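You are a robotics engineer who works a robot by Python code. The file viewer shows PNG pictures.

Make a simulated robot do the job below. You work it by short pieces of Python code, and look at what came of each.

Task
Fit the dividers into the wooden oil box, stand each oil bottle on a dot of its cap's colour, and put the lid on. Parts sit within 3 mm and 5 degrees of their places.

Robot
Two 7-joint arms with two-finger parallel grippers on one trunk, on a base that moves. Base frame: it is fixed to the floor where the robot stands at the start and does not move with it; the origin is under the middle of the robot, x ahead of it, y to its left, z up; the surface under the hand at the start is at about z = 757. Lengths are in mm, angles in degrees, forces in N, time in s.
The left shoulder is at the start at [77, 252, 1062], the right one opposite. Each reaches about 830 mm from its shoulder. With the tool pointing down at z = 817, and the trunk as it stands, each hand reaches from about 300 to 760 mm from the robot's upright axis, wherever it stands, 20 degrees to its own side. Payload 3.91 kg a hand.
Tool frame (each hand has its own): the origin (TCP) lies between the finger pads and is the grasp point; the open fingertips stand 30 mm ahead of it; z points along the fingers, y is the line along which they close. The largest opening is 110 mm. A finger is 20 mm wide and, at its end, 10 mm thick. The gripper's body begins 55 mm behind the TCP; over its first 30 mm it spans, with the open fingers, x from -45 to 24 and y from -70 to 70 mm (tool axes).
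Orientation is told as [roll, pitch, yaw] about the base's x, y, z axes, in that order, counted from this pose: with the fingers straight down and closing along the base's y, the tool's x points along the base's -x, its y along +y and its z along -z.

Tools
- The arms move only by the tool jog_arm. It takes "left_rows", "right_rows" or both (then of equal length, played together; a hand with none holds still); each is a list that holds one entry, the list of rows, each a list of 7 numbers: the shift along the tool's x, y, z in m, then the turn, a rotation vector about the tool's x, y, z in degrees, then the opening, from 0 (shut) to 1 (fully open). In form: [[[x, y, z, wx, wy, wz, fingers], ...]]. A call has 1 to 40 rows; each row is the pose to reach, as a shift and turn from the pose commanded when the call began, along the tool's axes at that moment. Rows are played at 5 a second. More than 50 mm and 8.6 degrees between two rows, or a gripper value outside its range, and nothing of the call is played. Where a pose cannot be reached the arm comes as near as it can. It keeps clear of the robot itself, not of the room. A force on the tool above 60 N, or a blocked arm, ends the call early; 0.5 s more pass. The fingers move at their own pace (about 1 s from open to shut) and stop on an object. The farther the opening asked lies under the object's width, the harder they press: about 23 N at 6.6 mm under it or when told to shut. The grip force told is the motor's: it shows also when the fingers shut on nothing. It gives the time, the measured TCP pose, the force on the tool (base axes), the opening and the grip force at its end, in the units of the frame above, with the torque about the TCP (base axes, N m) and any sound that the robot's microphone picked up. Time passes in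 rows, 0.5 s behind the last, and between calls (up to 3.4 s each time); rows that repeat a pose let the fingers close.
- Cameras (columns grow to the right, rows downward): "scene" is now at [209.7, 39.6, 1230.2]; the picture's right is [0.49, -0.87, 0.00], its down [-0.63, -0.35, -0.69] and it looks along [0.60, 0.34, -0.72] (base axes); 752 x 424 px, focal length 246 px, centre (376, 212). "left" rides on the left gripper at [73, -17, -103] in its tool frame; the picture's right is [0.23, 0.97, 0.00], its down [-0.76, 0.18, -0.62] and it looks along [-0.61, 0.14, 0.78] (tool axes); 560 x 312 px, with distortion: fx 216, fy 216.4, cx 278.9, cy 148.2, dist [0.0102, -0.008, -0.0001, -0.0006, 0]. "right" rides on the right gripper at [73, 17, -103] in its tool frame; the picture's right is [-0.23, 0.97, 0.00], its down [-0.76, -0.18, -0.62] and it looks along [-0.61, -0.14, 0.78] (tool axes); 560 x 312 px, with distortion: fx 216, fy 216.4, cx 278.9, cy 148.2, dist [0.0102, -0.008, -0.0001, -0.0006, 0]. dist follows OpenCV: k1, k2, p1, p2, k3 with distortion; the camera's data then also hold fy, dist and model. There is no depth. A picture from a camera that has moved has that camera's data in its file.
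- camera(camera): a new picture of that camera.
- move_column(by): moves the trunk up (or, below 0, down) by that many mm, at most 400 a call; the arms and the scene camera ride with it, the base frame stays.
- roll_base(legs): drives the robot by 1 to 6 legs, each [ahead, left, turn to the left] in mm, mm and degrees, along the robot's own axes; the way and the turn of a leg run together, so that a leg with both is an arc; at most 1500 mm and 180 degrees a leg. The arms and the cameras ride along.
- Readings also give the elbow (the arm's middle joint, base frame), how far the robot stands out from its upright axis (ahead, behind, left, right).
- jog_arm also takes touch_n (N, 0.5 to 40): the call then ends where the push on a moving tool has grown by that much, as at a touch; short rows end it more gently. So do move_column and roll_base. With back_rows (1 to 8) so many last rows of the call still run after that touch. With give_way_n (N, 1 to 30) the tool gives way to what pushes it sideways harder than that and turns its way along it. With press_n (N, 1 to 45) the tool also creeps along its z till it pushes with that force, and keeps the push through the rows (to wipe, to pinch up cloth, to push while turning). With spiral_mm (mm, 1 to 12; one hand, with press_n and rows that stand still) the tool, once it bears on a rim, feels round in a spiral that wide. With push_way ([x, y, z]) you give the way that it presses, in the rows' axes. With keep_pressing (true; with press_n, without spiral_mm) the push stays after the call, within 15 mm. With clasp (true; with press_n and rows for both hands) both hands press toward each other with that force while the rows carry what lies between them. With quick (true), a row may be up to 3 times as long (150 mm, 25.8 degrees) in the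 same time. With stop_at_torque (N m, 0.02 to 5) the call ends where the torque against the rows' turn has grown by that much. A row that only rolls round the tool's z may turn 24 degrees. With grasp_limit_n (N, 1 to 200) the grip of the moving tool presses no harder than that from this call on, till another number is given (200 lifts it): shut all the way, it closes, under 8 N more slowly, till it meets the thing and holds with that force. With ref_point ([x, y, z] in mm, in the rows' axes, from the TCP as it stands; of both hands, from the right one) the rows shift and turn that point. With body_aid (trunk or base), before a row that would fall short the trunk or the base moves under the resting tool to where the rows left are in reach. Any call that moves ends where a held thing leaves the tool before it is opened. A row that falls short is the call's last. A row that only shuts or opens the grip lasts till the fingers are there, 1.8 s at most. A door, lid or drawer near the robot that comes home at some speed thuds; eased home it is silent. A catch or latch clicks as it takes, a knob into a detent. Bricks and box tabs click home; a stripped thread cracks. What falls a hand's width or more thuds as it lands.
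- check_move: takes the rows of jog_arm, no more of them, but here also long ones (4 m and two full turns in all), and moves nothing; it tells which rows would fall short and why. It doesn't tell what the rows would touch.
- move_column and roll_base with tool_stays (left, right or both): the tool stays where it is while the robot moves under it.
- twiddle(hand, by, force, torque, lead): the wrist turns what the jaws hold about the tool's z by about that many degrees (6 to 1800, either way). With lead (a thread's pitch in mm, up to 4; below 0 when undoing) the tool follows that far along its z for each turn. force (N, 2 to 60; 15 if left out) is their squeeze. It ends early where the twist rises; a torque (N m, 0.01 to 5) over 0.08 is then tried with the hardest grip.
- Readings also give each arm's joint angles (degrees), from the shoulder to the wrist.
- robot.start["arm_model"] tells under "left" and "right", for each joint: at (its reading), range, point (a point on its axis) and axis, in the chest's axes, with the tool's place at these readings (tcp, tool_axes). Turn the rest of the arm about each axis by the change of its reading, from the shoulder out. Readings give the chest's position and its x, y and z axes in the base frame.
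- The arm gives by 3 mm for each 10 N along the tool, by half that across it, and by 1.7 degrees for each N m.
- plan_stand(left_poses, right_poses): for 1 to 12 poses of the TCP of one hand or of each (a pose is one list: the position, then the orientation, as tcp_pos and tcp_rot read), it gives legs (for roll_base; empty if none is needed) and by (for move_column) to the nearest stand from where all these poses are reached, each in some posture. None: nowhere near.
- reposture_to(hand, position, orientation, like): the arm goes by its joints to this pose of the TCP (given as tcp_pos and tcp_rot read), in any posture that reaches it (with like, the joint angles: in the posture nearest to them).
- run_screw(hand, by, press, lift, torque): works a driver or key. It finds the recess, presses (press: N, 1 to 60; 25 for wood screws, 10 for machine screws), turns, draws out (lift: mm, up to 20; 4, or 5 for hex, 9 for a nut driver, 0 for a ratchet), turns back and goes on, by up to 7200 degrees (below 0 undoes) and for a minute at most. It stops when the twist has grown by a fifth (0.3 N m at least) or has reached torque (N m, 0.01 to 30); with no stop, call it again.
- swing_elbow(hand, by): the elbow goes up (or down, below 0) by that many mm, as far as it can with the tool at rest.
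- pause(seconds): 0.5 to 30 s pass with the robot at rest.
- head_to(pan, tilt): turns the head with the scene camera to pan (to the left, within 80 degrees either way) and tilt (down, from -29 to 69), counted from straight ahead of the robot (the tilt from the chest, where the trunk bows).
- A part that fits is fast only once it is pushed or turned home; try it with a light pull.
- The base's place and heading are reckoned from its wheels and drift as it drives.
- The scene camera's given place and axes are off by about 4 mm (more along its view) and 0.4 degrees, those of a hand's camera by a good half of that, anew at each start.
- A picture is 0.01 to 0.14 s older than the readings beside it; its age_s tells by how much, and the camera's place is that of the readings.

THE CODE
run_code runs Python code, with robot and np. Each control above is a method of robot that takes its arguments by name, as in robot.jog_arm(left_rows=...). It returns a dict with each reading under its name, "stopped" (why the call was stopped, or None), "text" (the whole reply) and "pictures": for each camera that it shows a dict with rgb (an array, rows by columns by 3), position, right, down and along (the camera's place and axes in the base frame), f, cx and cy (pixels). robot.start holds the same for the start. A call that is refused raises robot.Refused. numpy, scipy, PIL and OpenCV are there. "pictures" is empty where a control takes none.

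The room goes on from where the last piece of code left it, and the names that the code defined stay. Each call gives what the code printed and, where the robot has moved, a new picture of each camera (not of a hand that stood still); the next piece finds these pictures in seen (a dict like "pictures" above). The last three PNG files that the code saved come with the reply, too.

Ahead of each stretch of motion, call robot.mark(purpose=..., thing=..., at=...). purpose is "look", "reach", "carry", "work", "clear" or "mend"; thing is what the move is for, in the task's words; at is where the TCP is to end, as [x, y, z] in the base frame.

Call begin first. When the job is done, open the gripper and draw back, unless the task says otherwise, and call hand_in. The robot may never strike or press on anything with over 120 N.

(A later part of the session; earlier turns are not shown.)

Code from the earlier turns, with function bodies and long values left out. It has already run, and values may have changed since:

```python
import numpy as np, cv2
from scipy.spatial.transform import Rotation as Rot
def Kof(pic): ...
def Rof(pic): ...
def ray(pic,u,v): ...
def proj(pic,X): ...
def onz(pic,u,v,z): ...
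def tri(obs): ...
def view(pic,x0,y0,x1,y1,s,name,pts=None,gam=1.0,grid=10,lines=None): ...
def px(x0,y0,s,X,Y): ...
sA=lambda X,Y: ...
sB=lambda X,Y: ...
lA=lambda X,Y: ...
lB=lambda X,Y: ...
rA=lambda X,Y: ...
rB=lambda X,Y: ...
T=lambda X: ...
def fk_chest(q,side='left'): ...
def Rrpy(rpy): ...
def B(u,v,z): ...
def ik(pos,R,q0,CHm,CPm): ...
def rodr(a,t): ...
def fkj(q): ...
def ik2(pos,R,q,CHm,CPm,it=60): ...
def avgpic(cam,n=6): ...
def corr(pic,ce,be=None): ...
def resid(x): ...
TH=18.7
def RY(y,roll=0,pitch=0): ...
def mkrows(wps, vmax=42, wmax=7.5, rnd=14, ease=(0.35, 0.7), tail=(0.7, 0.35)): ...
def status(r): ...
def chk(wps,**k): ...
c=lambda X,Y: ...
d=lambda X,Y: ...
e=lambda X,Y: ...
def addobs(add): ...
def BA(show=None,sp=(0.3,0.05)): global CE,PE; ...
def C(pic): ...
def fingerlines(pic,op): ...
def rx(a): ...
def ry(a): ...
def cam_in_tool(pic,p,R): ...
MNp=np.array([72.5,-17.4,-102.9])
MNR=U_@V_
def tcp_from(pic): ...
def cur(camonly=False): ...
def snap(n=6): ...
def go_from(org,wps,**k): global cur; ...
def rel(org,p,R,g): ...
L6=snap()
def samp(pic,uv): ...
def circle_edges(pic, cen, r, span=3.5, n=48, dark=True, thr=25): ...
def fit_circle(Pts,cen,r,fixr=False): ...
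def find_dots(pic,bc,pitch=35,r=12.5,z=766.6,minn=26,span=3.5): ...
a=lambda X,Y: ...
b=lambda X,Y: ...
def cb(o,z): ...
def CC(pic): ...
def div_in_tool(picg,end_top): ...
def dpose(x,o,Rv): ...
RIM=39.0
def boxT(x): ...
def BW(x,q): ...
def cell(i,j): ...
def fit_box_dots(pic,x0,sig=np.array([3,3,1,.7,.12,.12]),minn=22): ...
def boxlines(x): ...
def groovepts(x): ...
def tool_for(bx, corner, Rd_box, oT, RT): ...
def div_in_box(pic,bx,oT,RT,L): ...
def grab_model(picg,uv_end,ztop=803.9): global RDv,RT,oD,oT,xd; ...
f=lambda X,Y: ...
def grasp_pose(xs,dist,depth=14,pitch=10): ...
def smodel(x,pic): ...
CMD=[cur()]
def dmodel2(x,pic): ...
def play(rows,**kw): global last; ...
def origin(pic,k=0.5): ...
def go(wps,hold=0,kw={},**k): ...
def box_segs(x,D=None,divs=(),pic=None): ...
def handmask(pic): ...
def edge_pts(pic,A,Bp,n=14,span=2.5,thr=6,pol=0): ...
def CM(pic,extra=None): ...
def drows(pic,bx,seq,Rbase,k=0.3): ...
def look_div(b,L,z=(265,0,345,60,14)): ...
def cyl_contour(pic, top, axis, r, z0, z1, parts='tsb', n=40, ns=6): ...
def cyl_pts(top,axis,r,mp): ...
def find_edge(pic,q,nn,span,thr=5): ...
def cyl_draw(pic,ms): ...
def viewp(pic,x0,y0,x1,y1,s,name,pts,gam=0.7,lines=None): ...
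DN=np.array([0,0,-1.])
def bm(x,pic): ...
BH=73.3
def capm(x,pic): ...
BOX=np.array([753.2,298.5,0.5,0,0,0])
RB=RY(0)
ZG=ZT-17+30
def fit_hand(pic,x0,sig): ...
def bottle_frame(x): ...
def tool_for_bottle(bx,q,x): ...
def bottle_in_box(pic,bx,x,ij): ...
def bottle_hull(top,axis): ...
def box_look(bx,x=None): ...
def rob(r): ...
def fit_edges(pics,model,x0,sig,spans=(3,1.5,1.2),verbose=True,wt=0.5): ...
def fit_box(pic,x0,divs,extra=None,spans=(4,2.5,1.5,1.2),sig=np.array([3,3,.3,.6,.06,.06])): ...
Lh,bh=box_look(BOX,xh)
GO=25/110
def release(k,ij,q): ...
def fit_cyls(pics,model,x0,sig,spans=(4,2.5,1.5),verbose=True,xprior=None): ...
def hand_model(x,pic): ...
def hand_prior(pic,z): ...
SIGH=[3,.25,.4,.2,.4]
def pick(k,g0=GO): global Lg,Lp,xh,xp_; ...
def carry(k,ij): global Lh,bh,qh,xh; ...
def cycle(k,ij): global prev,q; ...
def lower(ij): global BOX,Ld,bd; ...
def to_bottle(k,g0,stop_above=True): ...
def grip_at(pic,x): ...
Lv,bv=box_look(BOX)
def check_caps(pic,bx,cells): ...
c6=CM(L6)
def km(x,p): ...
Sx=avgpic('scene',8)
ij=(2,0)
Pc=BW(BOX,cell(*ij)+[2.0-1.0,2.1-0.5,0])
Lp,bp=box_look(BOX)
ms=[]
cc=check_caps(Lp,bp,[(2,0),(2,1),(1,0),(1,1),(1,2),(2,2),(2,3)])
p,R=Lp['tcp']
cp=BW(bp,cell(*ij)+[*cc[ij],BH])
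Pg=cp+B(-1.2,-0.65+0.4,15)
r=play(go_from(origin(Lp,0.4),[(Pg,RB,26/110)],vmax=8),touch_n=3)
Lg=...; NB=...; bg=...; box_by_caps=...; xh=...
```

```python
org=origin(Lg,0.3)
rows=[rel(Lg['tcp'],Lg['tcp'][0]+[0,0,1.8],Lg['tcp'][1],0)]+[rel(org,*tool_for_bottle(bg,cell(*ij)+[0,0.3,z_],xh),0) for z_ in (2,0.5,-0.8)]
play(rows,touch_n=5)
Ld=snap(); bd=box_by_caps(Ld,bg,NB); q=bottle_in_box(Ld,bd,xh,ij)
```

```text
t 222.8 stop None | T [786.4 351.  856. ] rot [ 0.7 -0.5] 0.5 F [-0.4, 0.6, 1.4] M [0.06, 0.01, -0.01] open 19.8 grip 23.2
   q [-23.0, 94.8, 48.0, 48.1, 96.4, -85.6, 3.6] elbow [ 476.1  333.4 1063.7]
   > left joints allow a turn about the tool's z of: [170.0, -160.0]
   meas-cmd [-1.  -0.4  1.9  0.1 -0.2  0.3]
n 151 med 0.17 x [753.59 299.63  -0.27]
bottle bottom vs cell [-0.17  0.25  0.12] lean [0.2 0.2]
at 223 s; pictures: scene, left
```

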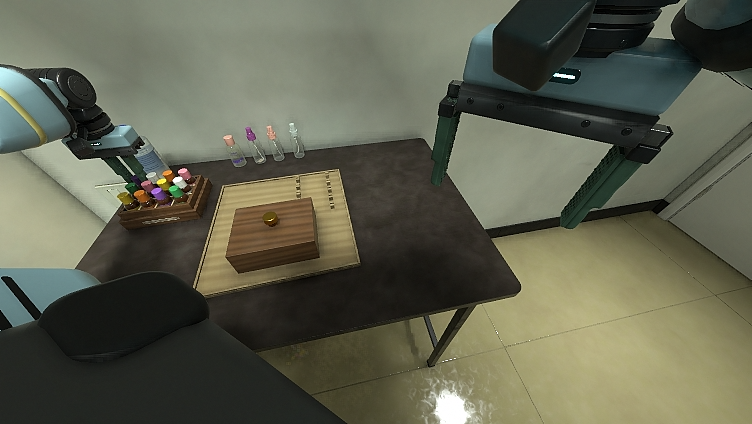

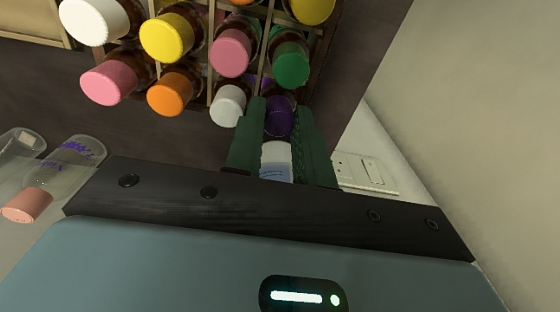

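```python
p0,R0c=CMD[0]; robot.mark(purpose="clear",thing="purple oil bottle",at=(p0+[0,0,38]).tolist())
play([[0,0,0,0,0,0,GO]]*2+[rel(CMD[0],p0+[0,0,z_],R0c,GO) for z_ in (6,16,29,38)])
Lp2=snap(); bp2=box_by_caps(Lp2,bd,NB); ms=[]
_=check_caps(Lp2,bp2,[(2,0),(2,1),(1,0),(1,1),(1,2),(2,2),(2,3),(1,3)])
```

```text
t 224.7 stop None | T [786.6 349.7 892.3] rot [ 0.8 -0.5] 0.4 F [0.7, 0.9, 0.6] M [0.04, -0.03, 0.0] open 24.8 grip 0.0
   q [-17.3, 95.2, 49.9, 48.0, 91.8, -91.6, 3.8] elbow [ 476.1  332.2 1069.1]
   > left joints allow a turn about the tool's z of: [170.0, -160.0]
   meas-cmd [-0.5 -2.1  0.7  0.1 -0.2  0.2]
n 154 med 0.17 x [753.73 299.21   0.12]
(2, 0) [0.2 0.2] 28 0.14 [56 35 65]
(2, 1) [-0.3  1. ] 19 0.05 [172 172 151]
(1, 0) [-0.4 -0.6] 34 0.16 [34 82 42]
(1, 1) [-0. -0.] 35 0.22 [176 103 107]
(1, 2) [-0.2  0.9] 35 0.15 [235 207  55]
(2, 2) [-1.  -0.7] 32 0.16 [221 128  37]
(2, 3) [-0.8 -1.4] 32 0.12 [236 148 153]
(1, 3) [-0.8  0. ] 20 0.12 [243 238 221]
at 225 s; pictures: scene, left
```

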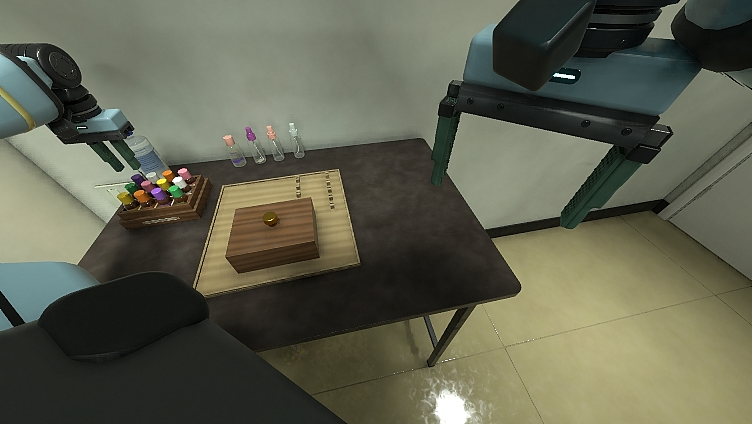

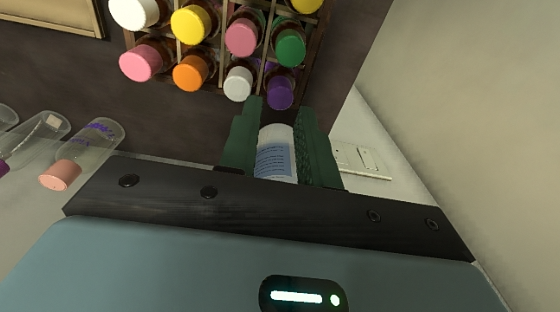

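```python
def fake(p,R):
    pic=dict(Lp2); pic['position']=p+R@MNp; pic['right'],pic['down'],pic['along']=(R@MNR).T; pic['tcp']=(p,R); pic.pop('pe',None); return CC(pic)
for th_,pi_,off in ((0,0,3.5),(0,-6,3.5),(-8,-6,3.5),(-8,-12,3.5),(-15,-12,3.5)):
    R=RY(BOX[2]+th_)@ry(pi_); knob=BW(BOX,[0,0,RIM+3+61+15]); p=knob-R@[-1.5-off,0.6,19]; c_=fake(p,R)
    o,Rb_=boxT(BOX); print((th_,pi_),'cam in box',np.round(Rb_.T@(c_['position']-o)))
    for nm,z_ in (('lidtop',103),('lidbot',42),('shoulder',22.2),('table',-7)):
        print('   ',nm,np.round(proj(c_,BW(BOX,[[-64.7,82,z_],[-64.7,40,z_],[-64.7,0,z_]]))).tolist())
```

```text
(0, 0) cam in box [-77. -17. 241.]
    lidtop [[435.0, 49.0], [371.0, 31.0], [304.0, 12.0]]
    lidbot [[393.0, 29.0], [345.0, 16.0], [296.0, 2.0]]
    shoulder [[384.0, 25.0], [340.0, 12.0], [295.0, -1.0]]
    table [[373.0, 20.0], [333.0, 8.0], [293.0, -3.0]]
(0, -6) cam in box [-89. -17. 232.]
    lidtop [[443.0, 50.0], [376.0, 31.0], [305.0, 12.0]]
    lidbot [[402.0, 20.0], [352.0, 5.0], [300.0, -10.0]]
    shoulder [[393.0, 14.0], [346.0, -0.0], [299.0, -14.0]]
    table [[382.0, 6.0], [340.0, -7.0], [297.0, -20.0]]
(-8, -6) cam in box [-91.  -4. 232.]
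    lidtop [[442.0, 26.0], [365.0, 17.0], [288.0, 8.0]]
    lidbot [[399.0, 1.0], [343.0, -6.0], [288.0, -12.0]]
    shoulder [[390.0, -5.0], [338.0, -11.0], [287.0, -17.0]]
    table [[379.0, -11.0], [332.0, -17.0], [287.0, -22.0]]
(-8, -12) cam in box [-102.   -3.  222.]
    lidtop [[452.0, 28.0], [370.0, 18.0], [289.0, 9.0]]
    lidbot [[410.0, -10.0], [350.0, -17.0], [291.0, -24.0]]
    shoulder [[401.0, -18.0], [345.0, -25.0], [291.0, -31.0]]
    table [[390.0, -28.0], [340.0, -34.0], [291.0, -40.0]]
(-15, -12) cam in box [-102.   10.  222.]
    lidtop [[449.0, 4.0], [357.0, 6.0], [273.0, 8.0]]
    lidbot [[406.0, -29.0], [340.0, -27.0], [279.0, -25.0]]
    shoulder [[397.0, -36.0], [336.0, -34.0], [280.0, -32.0]]
    table [[385.0, -44.0], [332.0, -42.0], [282.0, -41.0]]
at 225 s; pictures: none, as the robot has not moved
```

```python
RL=RY(6); Pk=B(565.8,12,861)-RL@[-5,0.6,0]
robot.mark(purpose="reach",thing="lid",at=Pk.tolist())
p0,R0c=CMD[0]
wps=[(p0+B(-8,-12,10),R0c,GO),(Pk+[0,0,50],RL,42/110),(Pk+[0,0,27],RL,42/110)]
chk(wps+[(Pk,RL,.3)],rnd=8)
go(wps,rnd=8,tail=(0.7,0.4,0.2))
Lk=snap(); c_=CM(Lk)
LDIM=np.array([64.7,82.05,60.7])
def lid_segs(o,R,D=LDIM,bottom=False):
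    # o: centre of the lid's top face; R: columns = short axis (away), long axis (left), up
    a_,b_,h_=D; W=lambda q:o+R@np.array(q,float)
    S=[(W([-a_,-b_+4,0]),W([-a_,b_-4,0]),30),(W([a_,-b_+4,0]),W([a_,b_-4,0]),24),(W([-a_+4,b_,0]),W([a_-4,b_,0]),24),(W([-a_+4,-b_,0]),W([a_-4,-b_,0]),24)]
    if bottom: S+=[(W([-a_,-b_+4,-h_]),W([-a_,b_-4,-h_]),30),(W([-a_,b_,-4]),W([-a_,b_,-h_+4]),12)]
    return S
Rz=lambda a_:Rot.from_euler('z',TH+a_,degrees=True).as_matrix()
xl=fit_edges([c_],lambda x,p:lid_segs(B(x[0],x[1],827+x[3]),Rz(x[2]),[x[4],x[5],60.7]),[565.5,12.5,1,0,64.7,82.05],np.array([3,3,1.5,.7,.2,.2]),spans=(6,3,1.5,1.2))
xk=fit_cyls([c_],lambda x,p:[(B(x[0],x[1],849+xl[3]),DN,14,0.5,10,'tsb')],xl[:2],np.array([2,2]))
viewp(c_,60,0,500,210,3,'a.png',cyl_draw(c_,[(B(*xk,849+xl[3]),DN,14,0.5,10,'tsb')]),lines=[s_[:2] for s_ in lid_segs(B(xl[0],xl[1],827+xl[3]),Rz(xl[2]),bottom=True)])
```

```text
13 every row is in reach
t 227.8 stop None | T [562.1  12.8 888.1] rot [0.1 0.1] 6.0 F [0.1, 0.8, -0.3] M [0.01, 0.0, 0.01] open 41.6 grip 0.0
   q [-14.3, 101.3, 48.3, 122.7, 96.9, -86.3, 88.1] elbow [ 491.6  310.7 1094.9]
   > left joints allow a turn about the tool's z of: [260.0, -80.0]
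   meas-cmd [ 0.4  1.4 -0.6  0.   0.2 -0.1]
n 63 med 0.06 x [564.62  11.63   1.18   0.42  64.69  82.13] sd [0.17 0.1  0.13 0.31 0.14 0.16]
n 46 med 0.13 x [565.13  11.66]
at 228 s; pictures: scene, left, a.png
```

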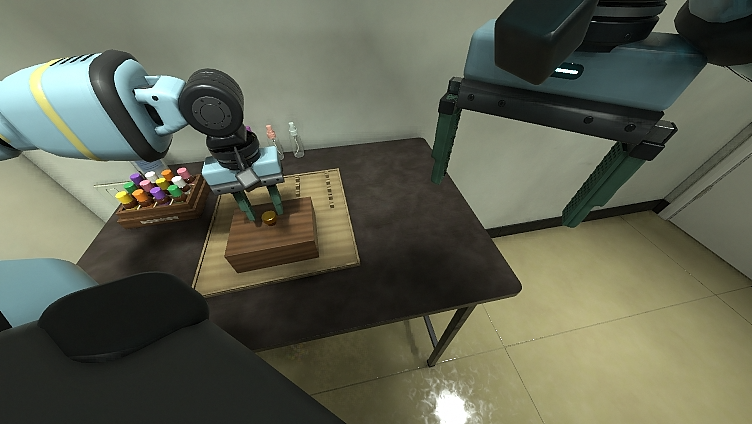

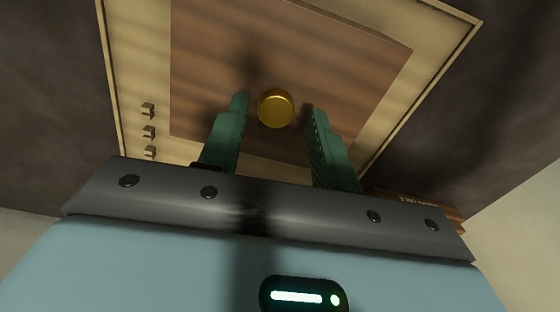

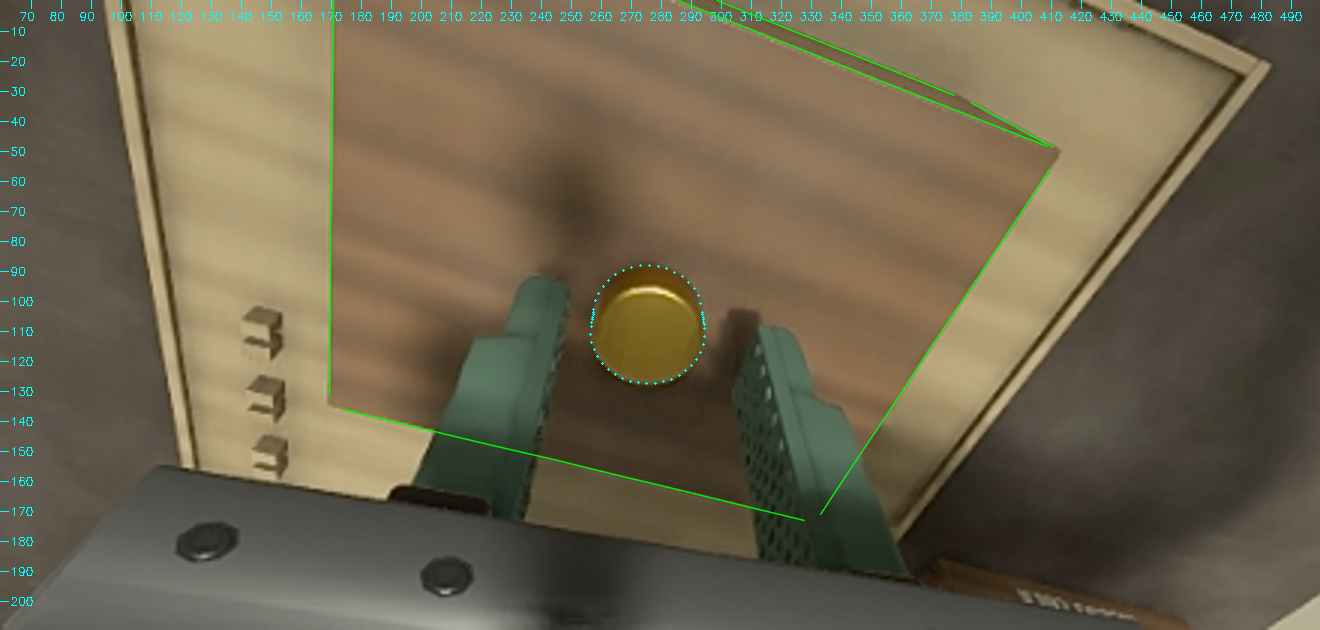

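```python
RL=RY(xl[2]+5); Pk=B(564.8,11.65,861.8)-RL@[-4.5,0.6,0]
robot.mark(purpose="reach",thing="lid",at=Pk.tolist())
rows=go_from(origin(Lk,0.4),[(Pk,RL,42/110)],vmax=12); rows+=[rows[-1][:6]+[0]]
play(rows)
Lg=snap(); c_=CM(Lg)
def lm(x,p): return lid_segs(B(x[0],x[1],827+x[3]),Rz(x[2]),[64.7,82.1,60.7],True)
xl2=fit_edges([c_],lm,xl[:4],np.array([3,3,1.5,.7]),spans=(5,3,1.5,1.2))
p,R=Lg['tcp']; oL=R.T@(B(xl2[0],xl2[1],827+xl2[3])-p); RLt=R.T@Rz(xl2[2]); print(oL)
view(c_,100,0,500,210,3,'a.png',gam=0.7,lines=[s_[:2] for s_ in lm(xl2,c_)])
```

```text
t 229.4 stop None | T [562.1  11.2 863.6] rot [ 0.1 -0.3] 6.5 F [0.0, 0.5, 0.9] M [0.08, -0.01, -0.02] open 27.4 grip 23.0
   q [-16.7, 102.0, 46.1, 123.0, 94.0, -82.3, 89.4] elbow [ 494.8  307.3 1093.4]
   > left joints allow a turn about the tool's z of: [260.0, -80.0]
   meas-cmd [ 1.1  0.   0.8  0.1 -0.   0.2]
n 86 med 0.16 x [566.11  10.43   1.31   0.95] sd [0.09 0.08 0.08 0.13]
[-3.85198312  0.41877853 35.4918613 ]
at 229 s; pictures: scene, left, a.png
```

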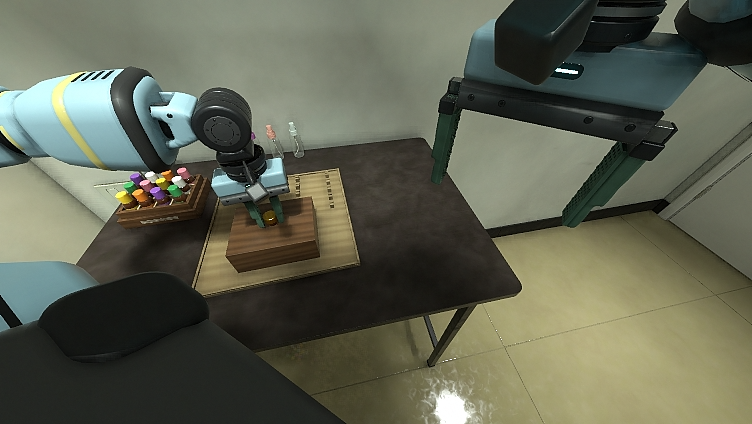

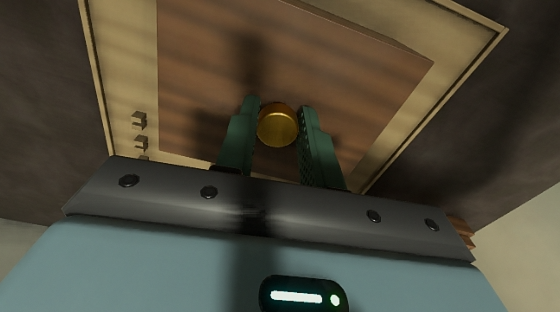

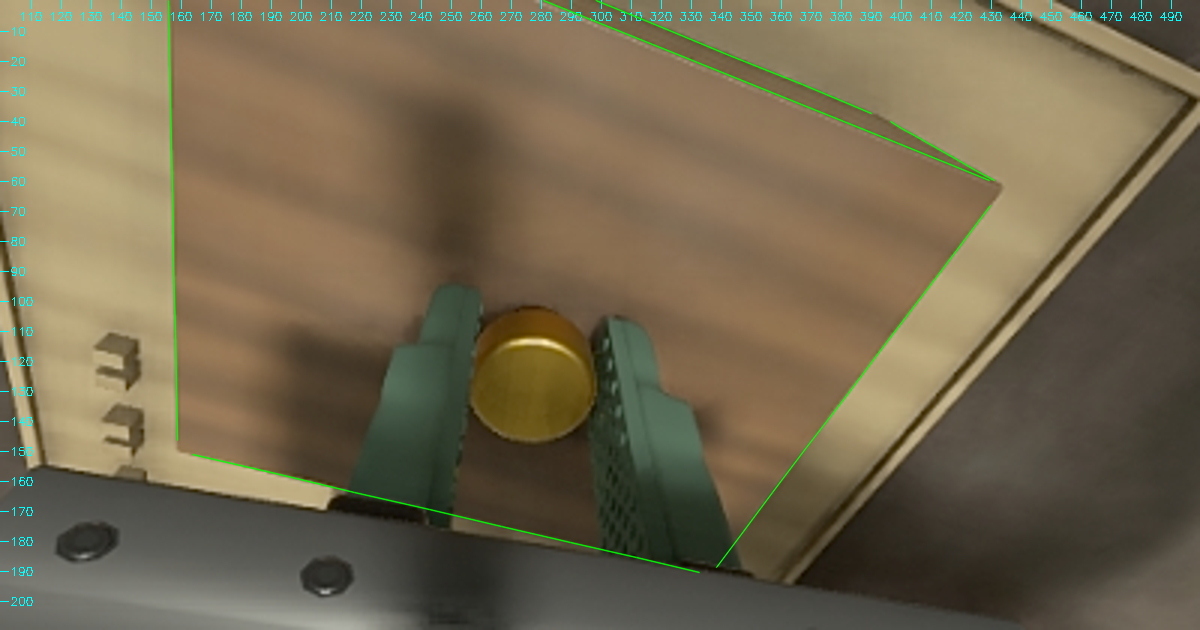

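```python
BOX=np.array([753.3,299.0,0.63,0,0,0]); LH=60.7; RIMZ=39.5; SH=22.2
def tool_for_lid(bx,q,tilt=(0,0,0)):
    # q: centre of the lid's bottom face in the box frame
    o,Rb_=boxT(bx); Rl=Rb_@Rot.from_rotvec(np.radians(tilt)).as_matrix(); top=o+Rb_@np.array(q,float)+Rl@[0,0,LH]; R=Rl@RLt.T; return top-R@oL,R
pt_,Rt_=tool_for_lid(BOX,[0,0,RIMZ+12]); p0,R0c=CMD[0]; zc=957
wps=[(np.r_[p0[:2],zc-25],R0c,0),(np.r_[p0[:2]+0.25*(pt_-p0)[:2],zc],Rt_,0),(np.r_[pt_[:2],zc],Rt_,0),(pt_,Rt_,0)]
rows=go_from(CMD[0],wps,rnd=7,vmax=30,ease=(0.2,0.45,0.75),tail=(0.7,0.4,0.2))
t=robot.check_move(left_rows=[rows+[rel(CMD[0],pt_-[0,0,31],Rt_,0)]])['text']; print(len(rows),t)
if 'every row' in t:
    robot.mark(purpose="carry",thing="lid",at=(pt_-[0,0,29]).tolist())
    play(rows)
    Lq=snap(10); c_=CC(Lq)
    view(c_,280,0,460,90,7,'a.png',gam=0.6)
    view(c_,0,0,560,220,2,'b.png',gam=0.6,grid=50)
```

```text
19 every row is in reach
t 233.7 stop None | T [748.8 298.1 914.5] rot [-0.2 -0.2] 5.9 F [-0.6, -0.2, -2.2] M [-0.02, 0.02, 0.0] open 27.4 grip 22.8
   q [1.2, 86.4, 47.0, 69.6, 81.8, -102.8, 23.6] elbow [ 455.   360.2 1040.7]
   > left joints allow a turn about the tool's z of: [190.0, -140.0]
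   meas-cmd [ 0.1 -0.1  0.2 -0.1 -0.   0.1]
at 234 s; pictures: scene, left, a.png, b.png
```

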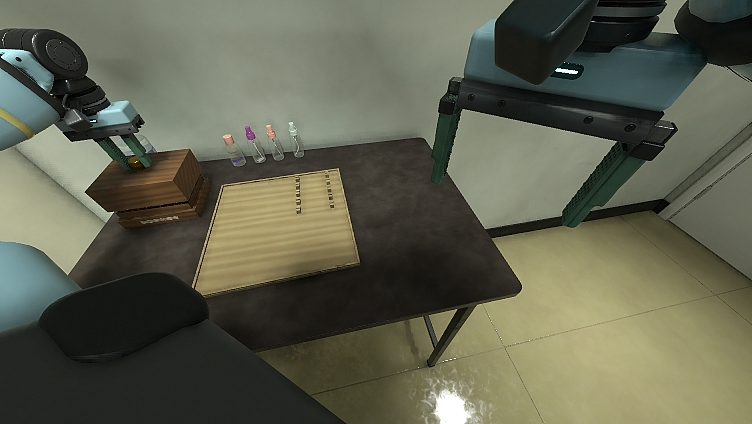

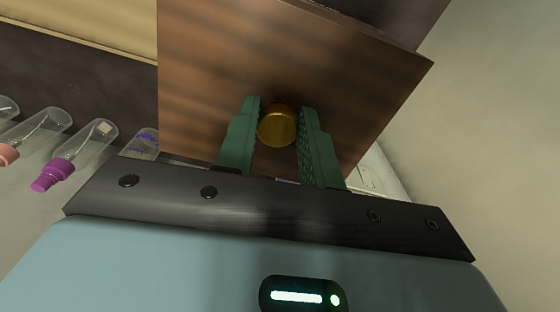

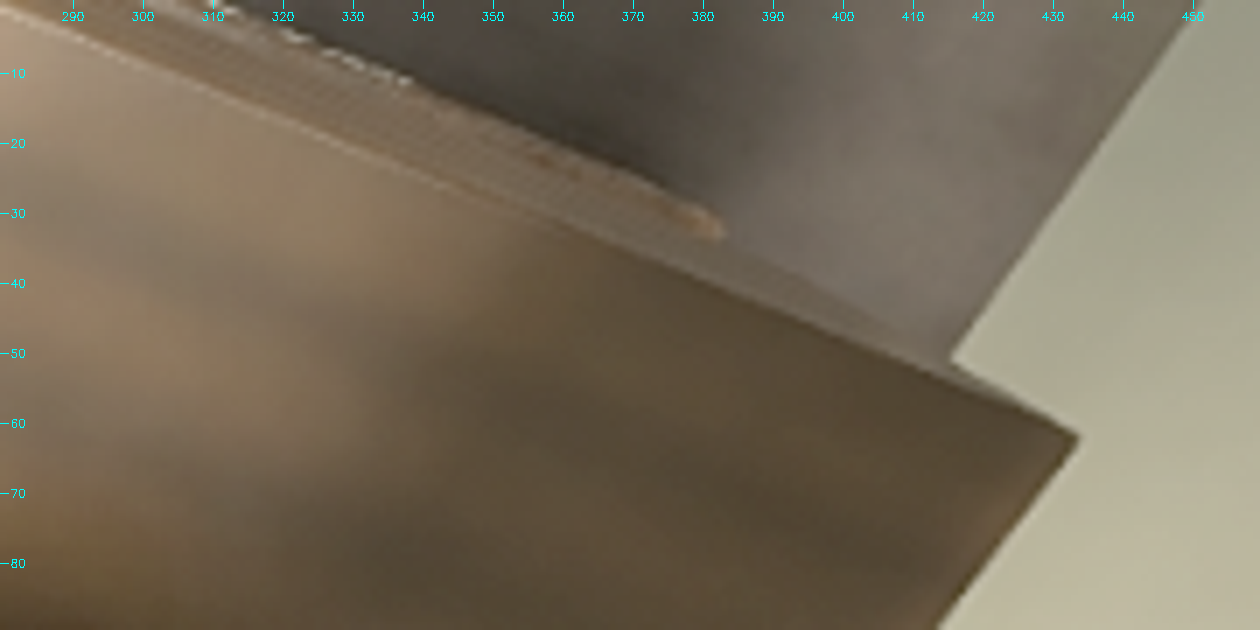

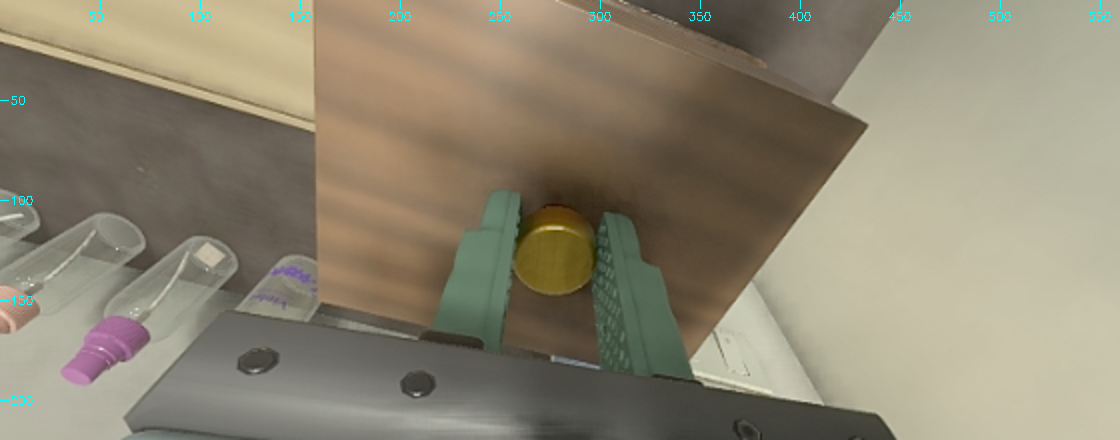

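```python
def lhm(x,pic):
    p,R=pic['tcp']; Rl=RLt0@Rot.from_rotvec(np.radians(x[3:6])).as_matrix(); S=lid_segs(p+R@(oL0+x[:3]),R@Rl,[64.7,82.1,60.7],True); return S[1:4]+S[5:]
oL0,RLt0=oL.copy(),RLt.copy()
xg=fit_edges([CM(Lg)],lhm,np.zeros(6),np.array([1,1,1,.3,.3,1]),spans=(2,1.2))
xq=fit_edges([CM(Lq)],lhm,xg,np.array([1,1,1,1,1,1]),spans=(3,1.5,1.2))
# landmark lines in the box frame, from pictures with a good box fit
ZTB=-7.0
def lmk(bx,w): return [(BW(bx,[-60,w[0]-60*w[1],w[4]]),BW(bx,[120,w[0]+120*w[1],w[4]]),30),(BW(bx,[w[2]-420*w[3],-420,3]),BW(bx,[w[2]-135*w[3],-135,3]),40)]
c_=CC(Lv); print(T(onz(c_,430,120,759.6)),T(onz(c_,100,92,769.6)))
cal=[]
for pic,b_ in ((Lv,bv),(Lh,bh),(Lp2,bp2),(Lp,bp)):
    c_=CM(pic); c_['b']=b_; cal.append(c_)
view(CC(Lv),0,0,560,200,2,'a.png',gam=0.6,lines=[s_[:2] for s_ in lmk(bv,[145,0,57,0,-7])],grid=50)
view(CC(Lq),0,0,560,200,2,'b.png',gam=0.6,lines=[s_[:2] for s_ in lmk(BOX,[145,0,57,0,-7])+lhm(xq,Lq)],grid=50)
view(Lq,345,12,405,48,20,'c.png',gam=0.7)
```

```text
n 54 med 0.08 x [ 0.18  0.12 -0.05 -0.14 -0.06 -0.1 ] sd [0.19 0.19 0.14 0.23 0.17 0.12]
n 53 med 0.06 x [ 0.08  0.33 -0.04 -0.45  0.03 -0.17] sd [0.23 0.26 0.15 0.34 0.22 0.14]
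[743.7 464.3 759.6] [798.7  21.8 769.6]
at 234 s; pictures: a.png, b.png, c.png
```

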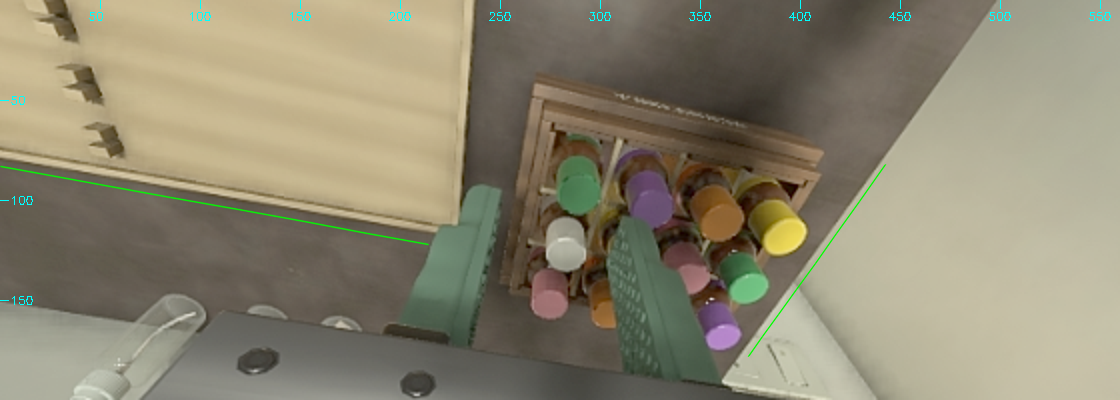

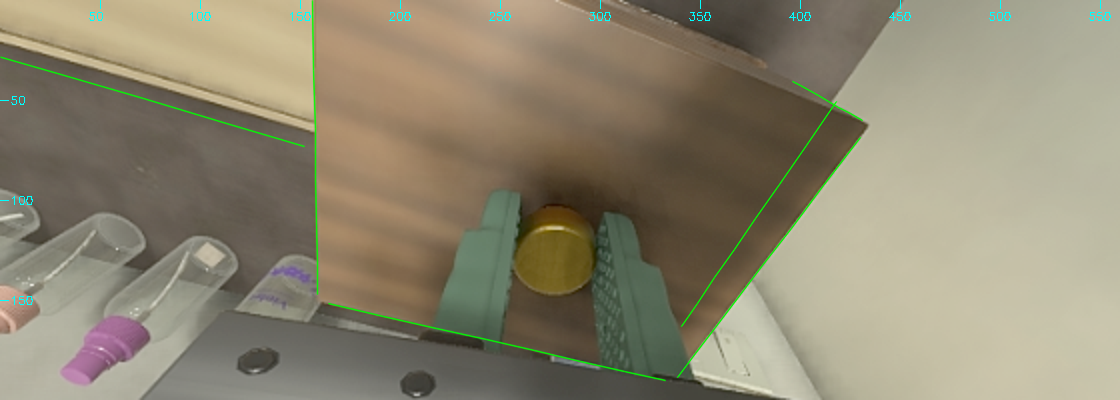

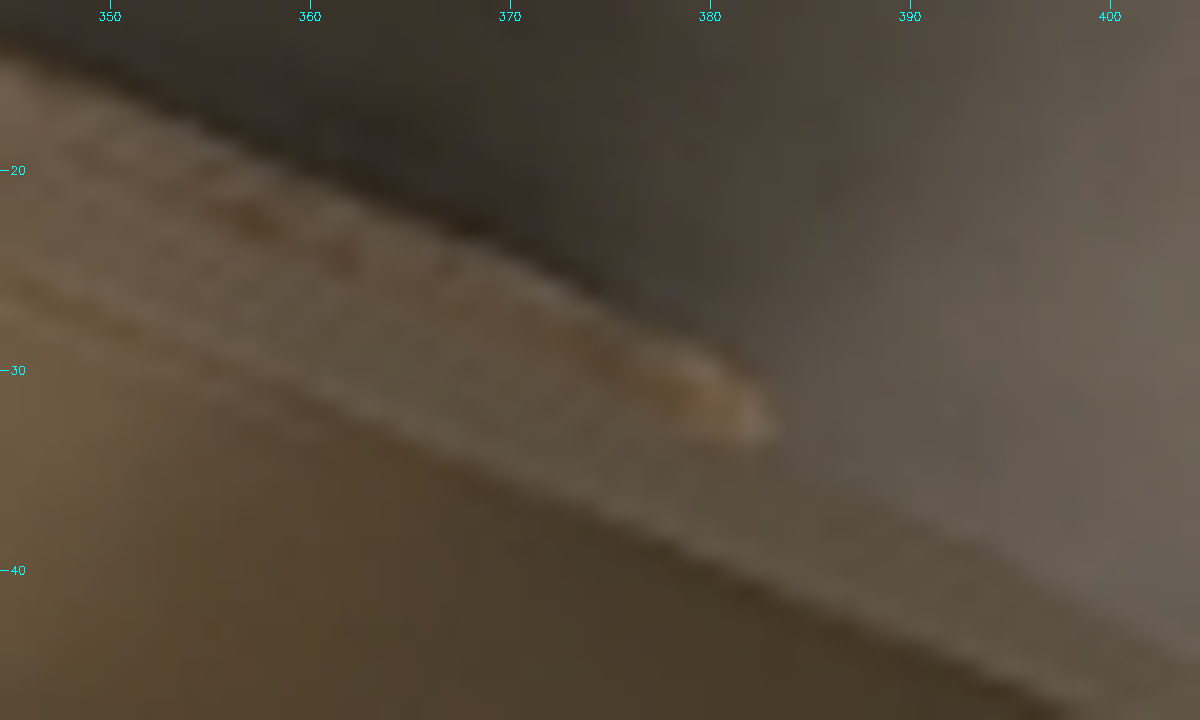

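```python
def inbox(pic,bx,u,v,z):
    o,Rb_=boxT(bx); return np.round(Rb_.T@(onz(CC(pic),u,v,o[2]+z)-o),1)
print(inbox(Lv,bv,10,76.3,3),inbox(Lv,bv,200,110,3),inbox(Lv,bv,496,2,-7),inbox(Lv,bv,367,183,-7))
def lmk(bx,w): return [(BW(bx,[-115,w[0]-115*w[1],w[4]]),BW(bx,[LU,w[0]+LU*w[1],w[4]]),40),(BW(bx,[w[2]-360*w[3],-360,w[5]]),BW(bx,[w[2]-135*w[3],-135,w[5]]),40),
     (BW(bx,[-64.7,-78,w[4]]),BW(bx,[-64.7,78,w[4]]),30),(BW(bx,[-100,w[6]-100*w[7],w[5]]),BW(bx,[40,w[6]+40*w[7],w[5]]),20)]
LU=150
a1,a2=inbox(Lv,bv,10,76.3,3),inbox(Lv,bv,200,110,3); sl=(a2[0]-a1[0])/(a2[1]-a1[1]); u0=a1[0]-sl*a1[1]
a3,a4=inbox(Lv,bv,235,20,3),inbox(Lv,bv,232,85,3); print(a3,a4); s2=(a4[1]-a3[1])/(a4[0]-a3[0])
w0=np.array([143,-0.01,u0,sl,-7,3,a3[1]-s2*a3[0],s2])
WL=fit_edges(cal,lambda w,p:lmk(p['b'],w),w0,np.array([5,.03,3,.02,3,3,3,.03]),spans=(5,3,1.5,1.2))
view(CC(Lv),0,0,560,200,2,'a.png',gam=0.6,lines=[s_[:2] for s_ in lmk(bv,WL)],grid=50)
for c_ in cal:
    x0=np.r_[c_['b'][:4],0,0]; print(np.round(x0,2)); fit_edges([c_],lambda x,p:lmk(x,WL),x0,np.array([3,3,.3,.7,.06,.06]),spans=(3,1.5))
```

```text
[  45.3 -377.9    3. ] [  42.2 -153.7    3. ] [-146.7  142.    -7. ] [135.1 139.8  -7. ]
[ -72.7 -117.8    3. ] [  -2. -115.    3.]
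n 258 med 0.13 x [ 141.5    -0.02   42.01   -0.02   -9.63    5.05 -116.5     0.01] sd [0.31 0.   0.34 0.   0.46 0.49 0.23 0.  ]
[751.99 297.99   0.54   0.69   0.     0.  ]
n 110 med 0.14 x [753.22 297.98   0.39   0.68   0.03  -0.01] sd [0.28 0.22 0.08 0.33 0.06 0.06]
[753.28 299.43   0.64  -0.16   0.     0.  ]
n 111 med 0.12 x [754.22 299.24   0.44  -0.37   0.03  -0.01] sd [0.24 0.18 0.07 0.27 0.06 0.06]
[753.73 299.21   0.64   0.12   0.     0.  ]
n 37 med 0.06 x [753.72 299.24   0.51   0.12   0.     0.  ] sd [0.62 0.21 0.19 0.31 0.06 0.06]
[754.56 299.45   0.64   0.3    0.     0.  ]
n 33 med 0.05 x [754.69 299.57   0.64   0.18   0.     0.  ] sd [0.6  0.2  0.2  0.29 0.06 0.06]
at 234 s; pictures: a.png
```

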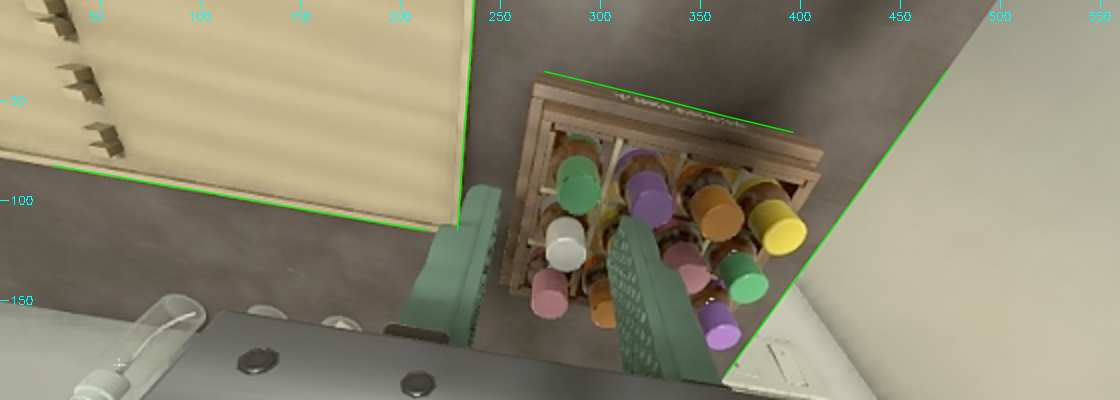

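```python
a1,a2=inbox(Lv,bv,496,2,-4.5),inbox(Lv,bv,367,183,-4.5); s1=(a2[1]-a1[1])/(a2[0]-a1[0])
w0=WL.copy(); w0[0]=a1[1]-s1*a1[0]; w0[1]=s1; w0[4]=-4.5
WL=fit_edges(cal[:2],lambda w,p:lmk(p['b'],w),w0,np.array([5,.03,3,.02,1,1,3,.03]),spans=(3,1.5,1.2))
for c_ in cal:
    x0=np.r_[c_['b'][:4],0,0]; print(np.round(x0,2)); fit_edges([c_],lambda x,p:lmk(x,WL),x0,np.array([3,3,.3,.7,.06,.06]),spans=(3,1.5))
def lid_pose(x): return oL0+x[:3],RLt0@Rot.from_rotvec(np.radians(x[3:6])).as_matrix()
def under_lid(pic,b0,xq):
    global oL,RLt
    oL,RLt=lid_pose(xq); p,R=pic['tcp']; o=p+R@oL; Rl=R@RLt
    hull=np.array([o+Rl@[a_*65.3,b_*82.5,z_] for a_ in(-1,1) for b_ in(-1,1) for z_ in(0,-LH)])
    c_=CM(pic,[hull])
    bx=fit_edges([c_],lambda x,p_:lmk(x,WL),np.r_[b0[:3],0,0,0],np.array([3,3,.15,.7,.06,.06]),spans=(3,2,1.2))
    ob,Rb_=boxT(bx); q=Rb_.T@(o-Rl@[0,0,LH]-ob); print('lid bottom centre in box',np.round(q,2),'tilt/yaw',np.round(np.degrees(Rot.from_matrix(Rb_.T@Rl).as_rotvec()),2))
    return bx,q
bq,qq=under_lid(Lq,BOX,xq)
sh=[BW(bq,[[-64.7,-40,SH],[-64.7,82.05,SH],[-58,82.05,SH]]),BW(bq,[[-64.7,-40,WL[4]],[-64.7,82.05,WL[4]],[-64.7,82.05,SH]])]
view(CC(Lq),335,5,405,48,18,'a.png',gam=0.7,lines=sh)
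view(CC(Lq),0,0,560,200,2,'b.png',gam=0.6,lines=[s_[:2] for s_ in lmk(bq,WL)],grid=50)
```

```text
n 220 med 0.18 x [ 136.4    -0.02   42.39   -0.02   -3.72    4.94 -116.65    0.01] sd [0.56 0.   0.78 0.   0.63 0.94 0.26 0.  ]
[751.99 297.99   0.54   0.69   0.     0.  ]
n 108 med 0.07 x [752.32 298.1    0.52   0.88   0.01   0.  ] sd [0.23 0.22 0.07 0.32 0.06 0.06]
[753.28 299.43   0.64  -0.16   0.     0.  ]
n 110 med 0.06 x [753.58 299.32   0.56  -0.4    0.01  -0.  ] sd [0.2  0.17 0.07 0.25 0.06 0.06]
[753.73 299.21   0.64   0.12   0.     0.  ]
n 32 med 0.06 x [753.42 301.56   0.51   0.18   0.     0.  ] sd [0.64 0.39 0.2  0.7  0.06 0.06]
[754.56 299.45   0.64   0.3    0.     0.  ]
n 30 med 0.06 x [754.34 301.76   0.63   0.35   0.     0.  ] sd [0.61 0.39 0.19 0.7  0.06 0.06]
n 44 med 0.11 x [753.16 301.57   0.72   0.47  -0.    -0.  ] sd [0.17 0.56 0.07 0.63 0.06 0.06]
lid bottom centre in box [ 0.68 -3.03 51.32] tilt/yaw [-0.55  0.07 -0.14]
at 234 s; pictures: a.png, b.png
```

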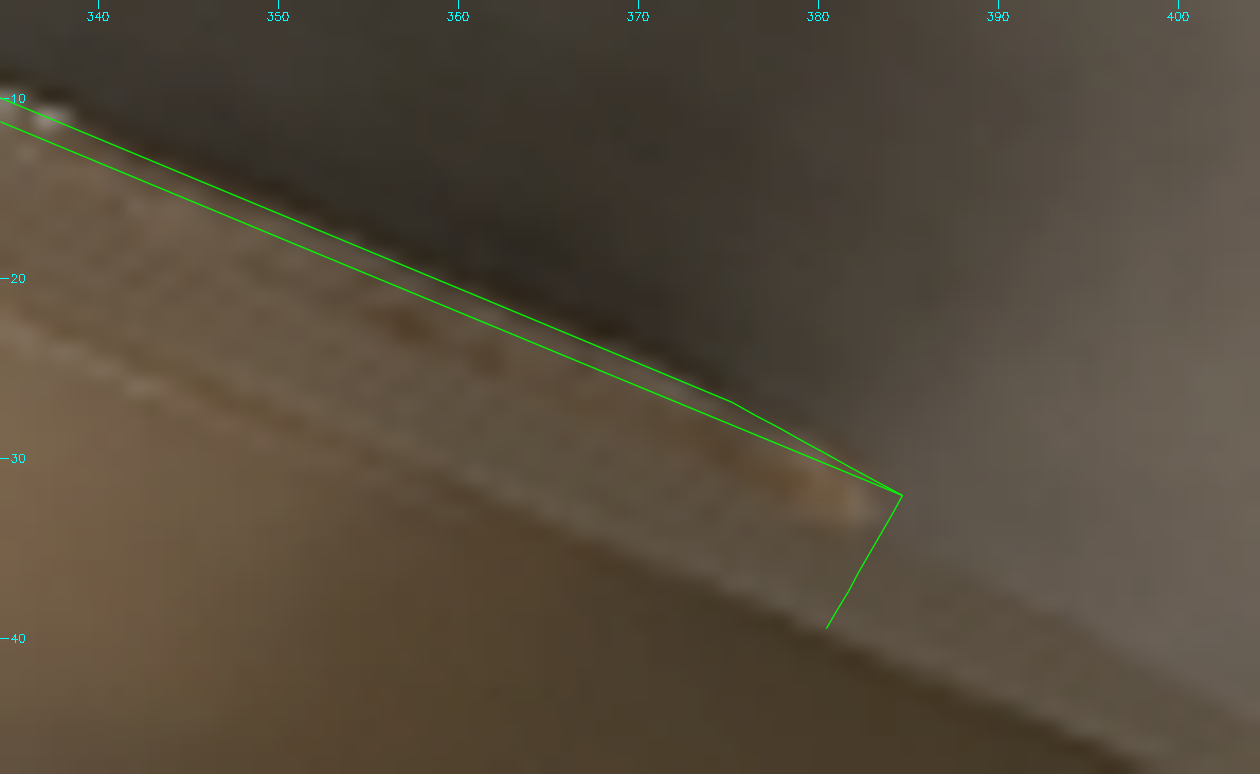

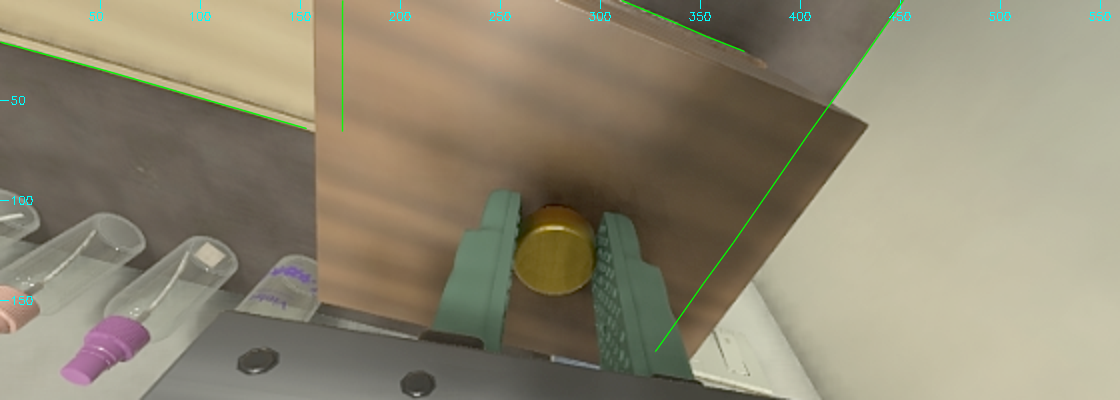

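```python
def lmk(bx,w): return [(BW(bx,[-115,w[0]-115*w[1],w[4]]),BW(bx,[LU,w[0]+LU*w[1],w[4]]),40),(BW(bx,[w[2]-360*w[3],-360,w[5]]),BW(bx,[w[2]-135*w[3],-135,w[5]]),40),
     (BW(bx,[-64.7,-78,w[8]]),BW(bx,[-64.7,78,w[8]]),30),(BW(bx,[-100,w[6]-100*w[7],w[5]]),BW(bx,[40,w[6]+40*w[7],w[5]]),20)]
w0=np.r_[WL,-3.7]; w0[0]=141.5; w0[4]=-9.6
WL=fit_edges(cal,lambda w,p:lmk(p['b'],w),w0,np.array([5,.03,3,.02,1,1,3,.03,1]),spans=(3,1.5,1.2))
bq,qq=under_lid(Lq,BOX,xq)
print('corner seen at',inbox(Lq,bq,383.2,32.3,SH),inbox(Lq,bq,382.6,33.6,SH))
sh=[BW(bq,[[-64.7,-40,SH],[-64.7,82.05,SH],[-58,82.05,SH]]),BW(bq,[[-64.7,-40,WL[8]],[-64.7,82.05,WL[8]],[-64.7,82.05,SH]])]
view(CC(Lq),335,5,405,48,18,'a.png',gam=0.7,lines=sh)
Sq=avgpic('scene',10); Sq['cam']='scene'; view(Sq,70,135,230,240,8,'b.png',gam=0.7)
```

```text
n 291 med 0.13 x [ 141.61   -0.02   42.08   -0.02   -9.8     5.   -116.53    0.01   -2.86] sd [0.29 0.   0.34 0.   0.42 0.44 0.21 0.   0.6 ]
n 44 med 0.14 x [753.2  300.23   0.74   0.47  -0.01  -0.  ] sd [0.19 0.57 0.07 0.64 0.06 0.06]
lid bottom centre in box [ 0.65 -1.69 51.33] tilt/yaw [-0.55  0.07 -0.16]
corner seen at [-64.1  82.3  22.2] [-62.9  82.4  22.2]
at 234 s; pictures: a.png, b.png
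```

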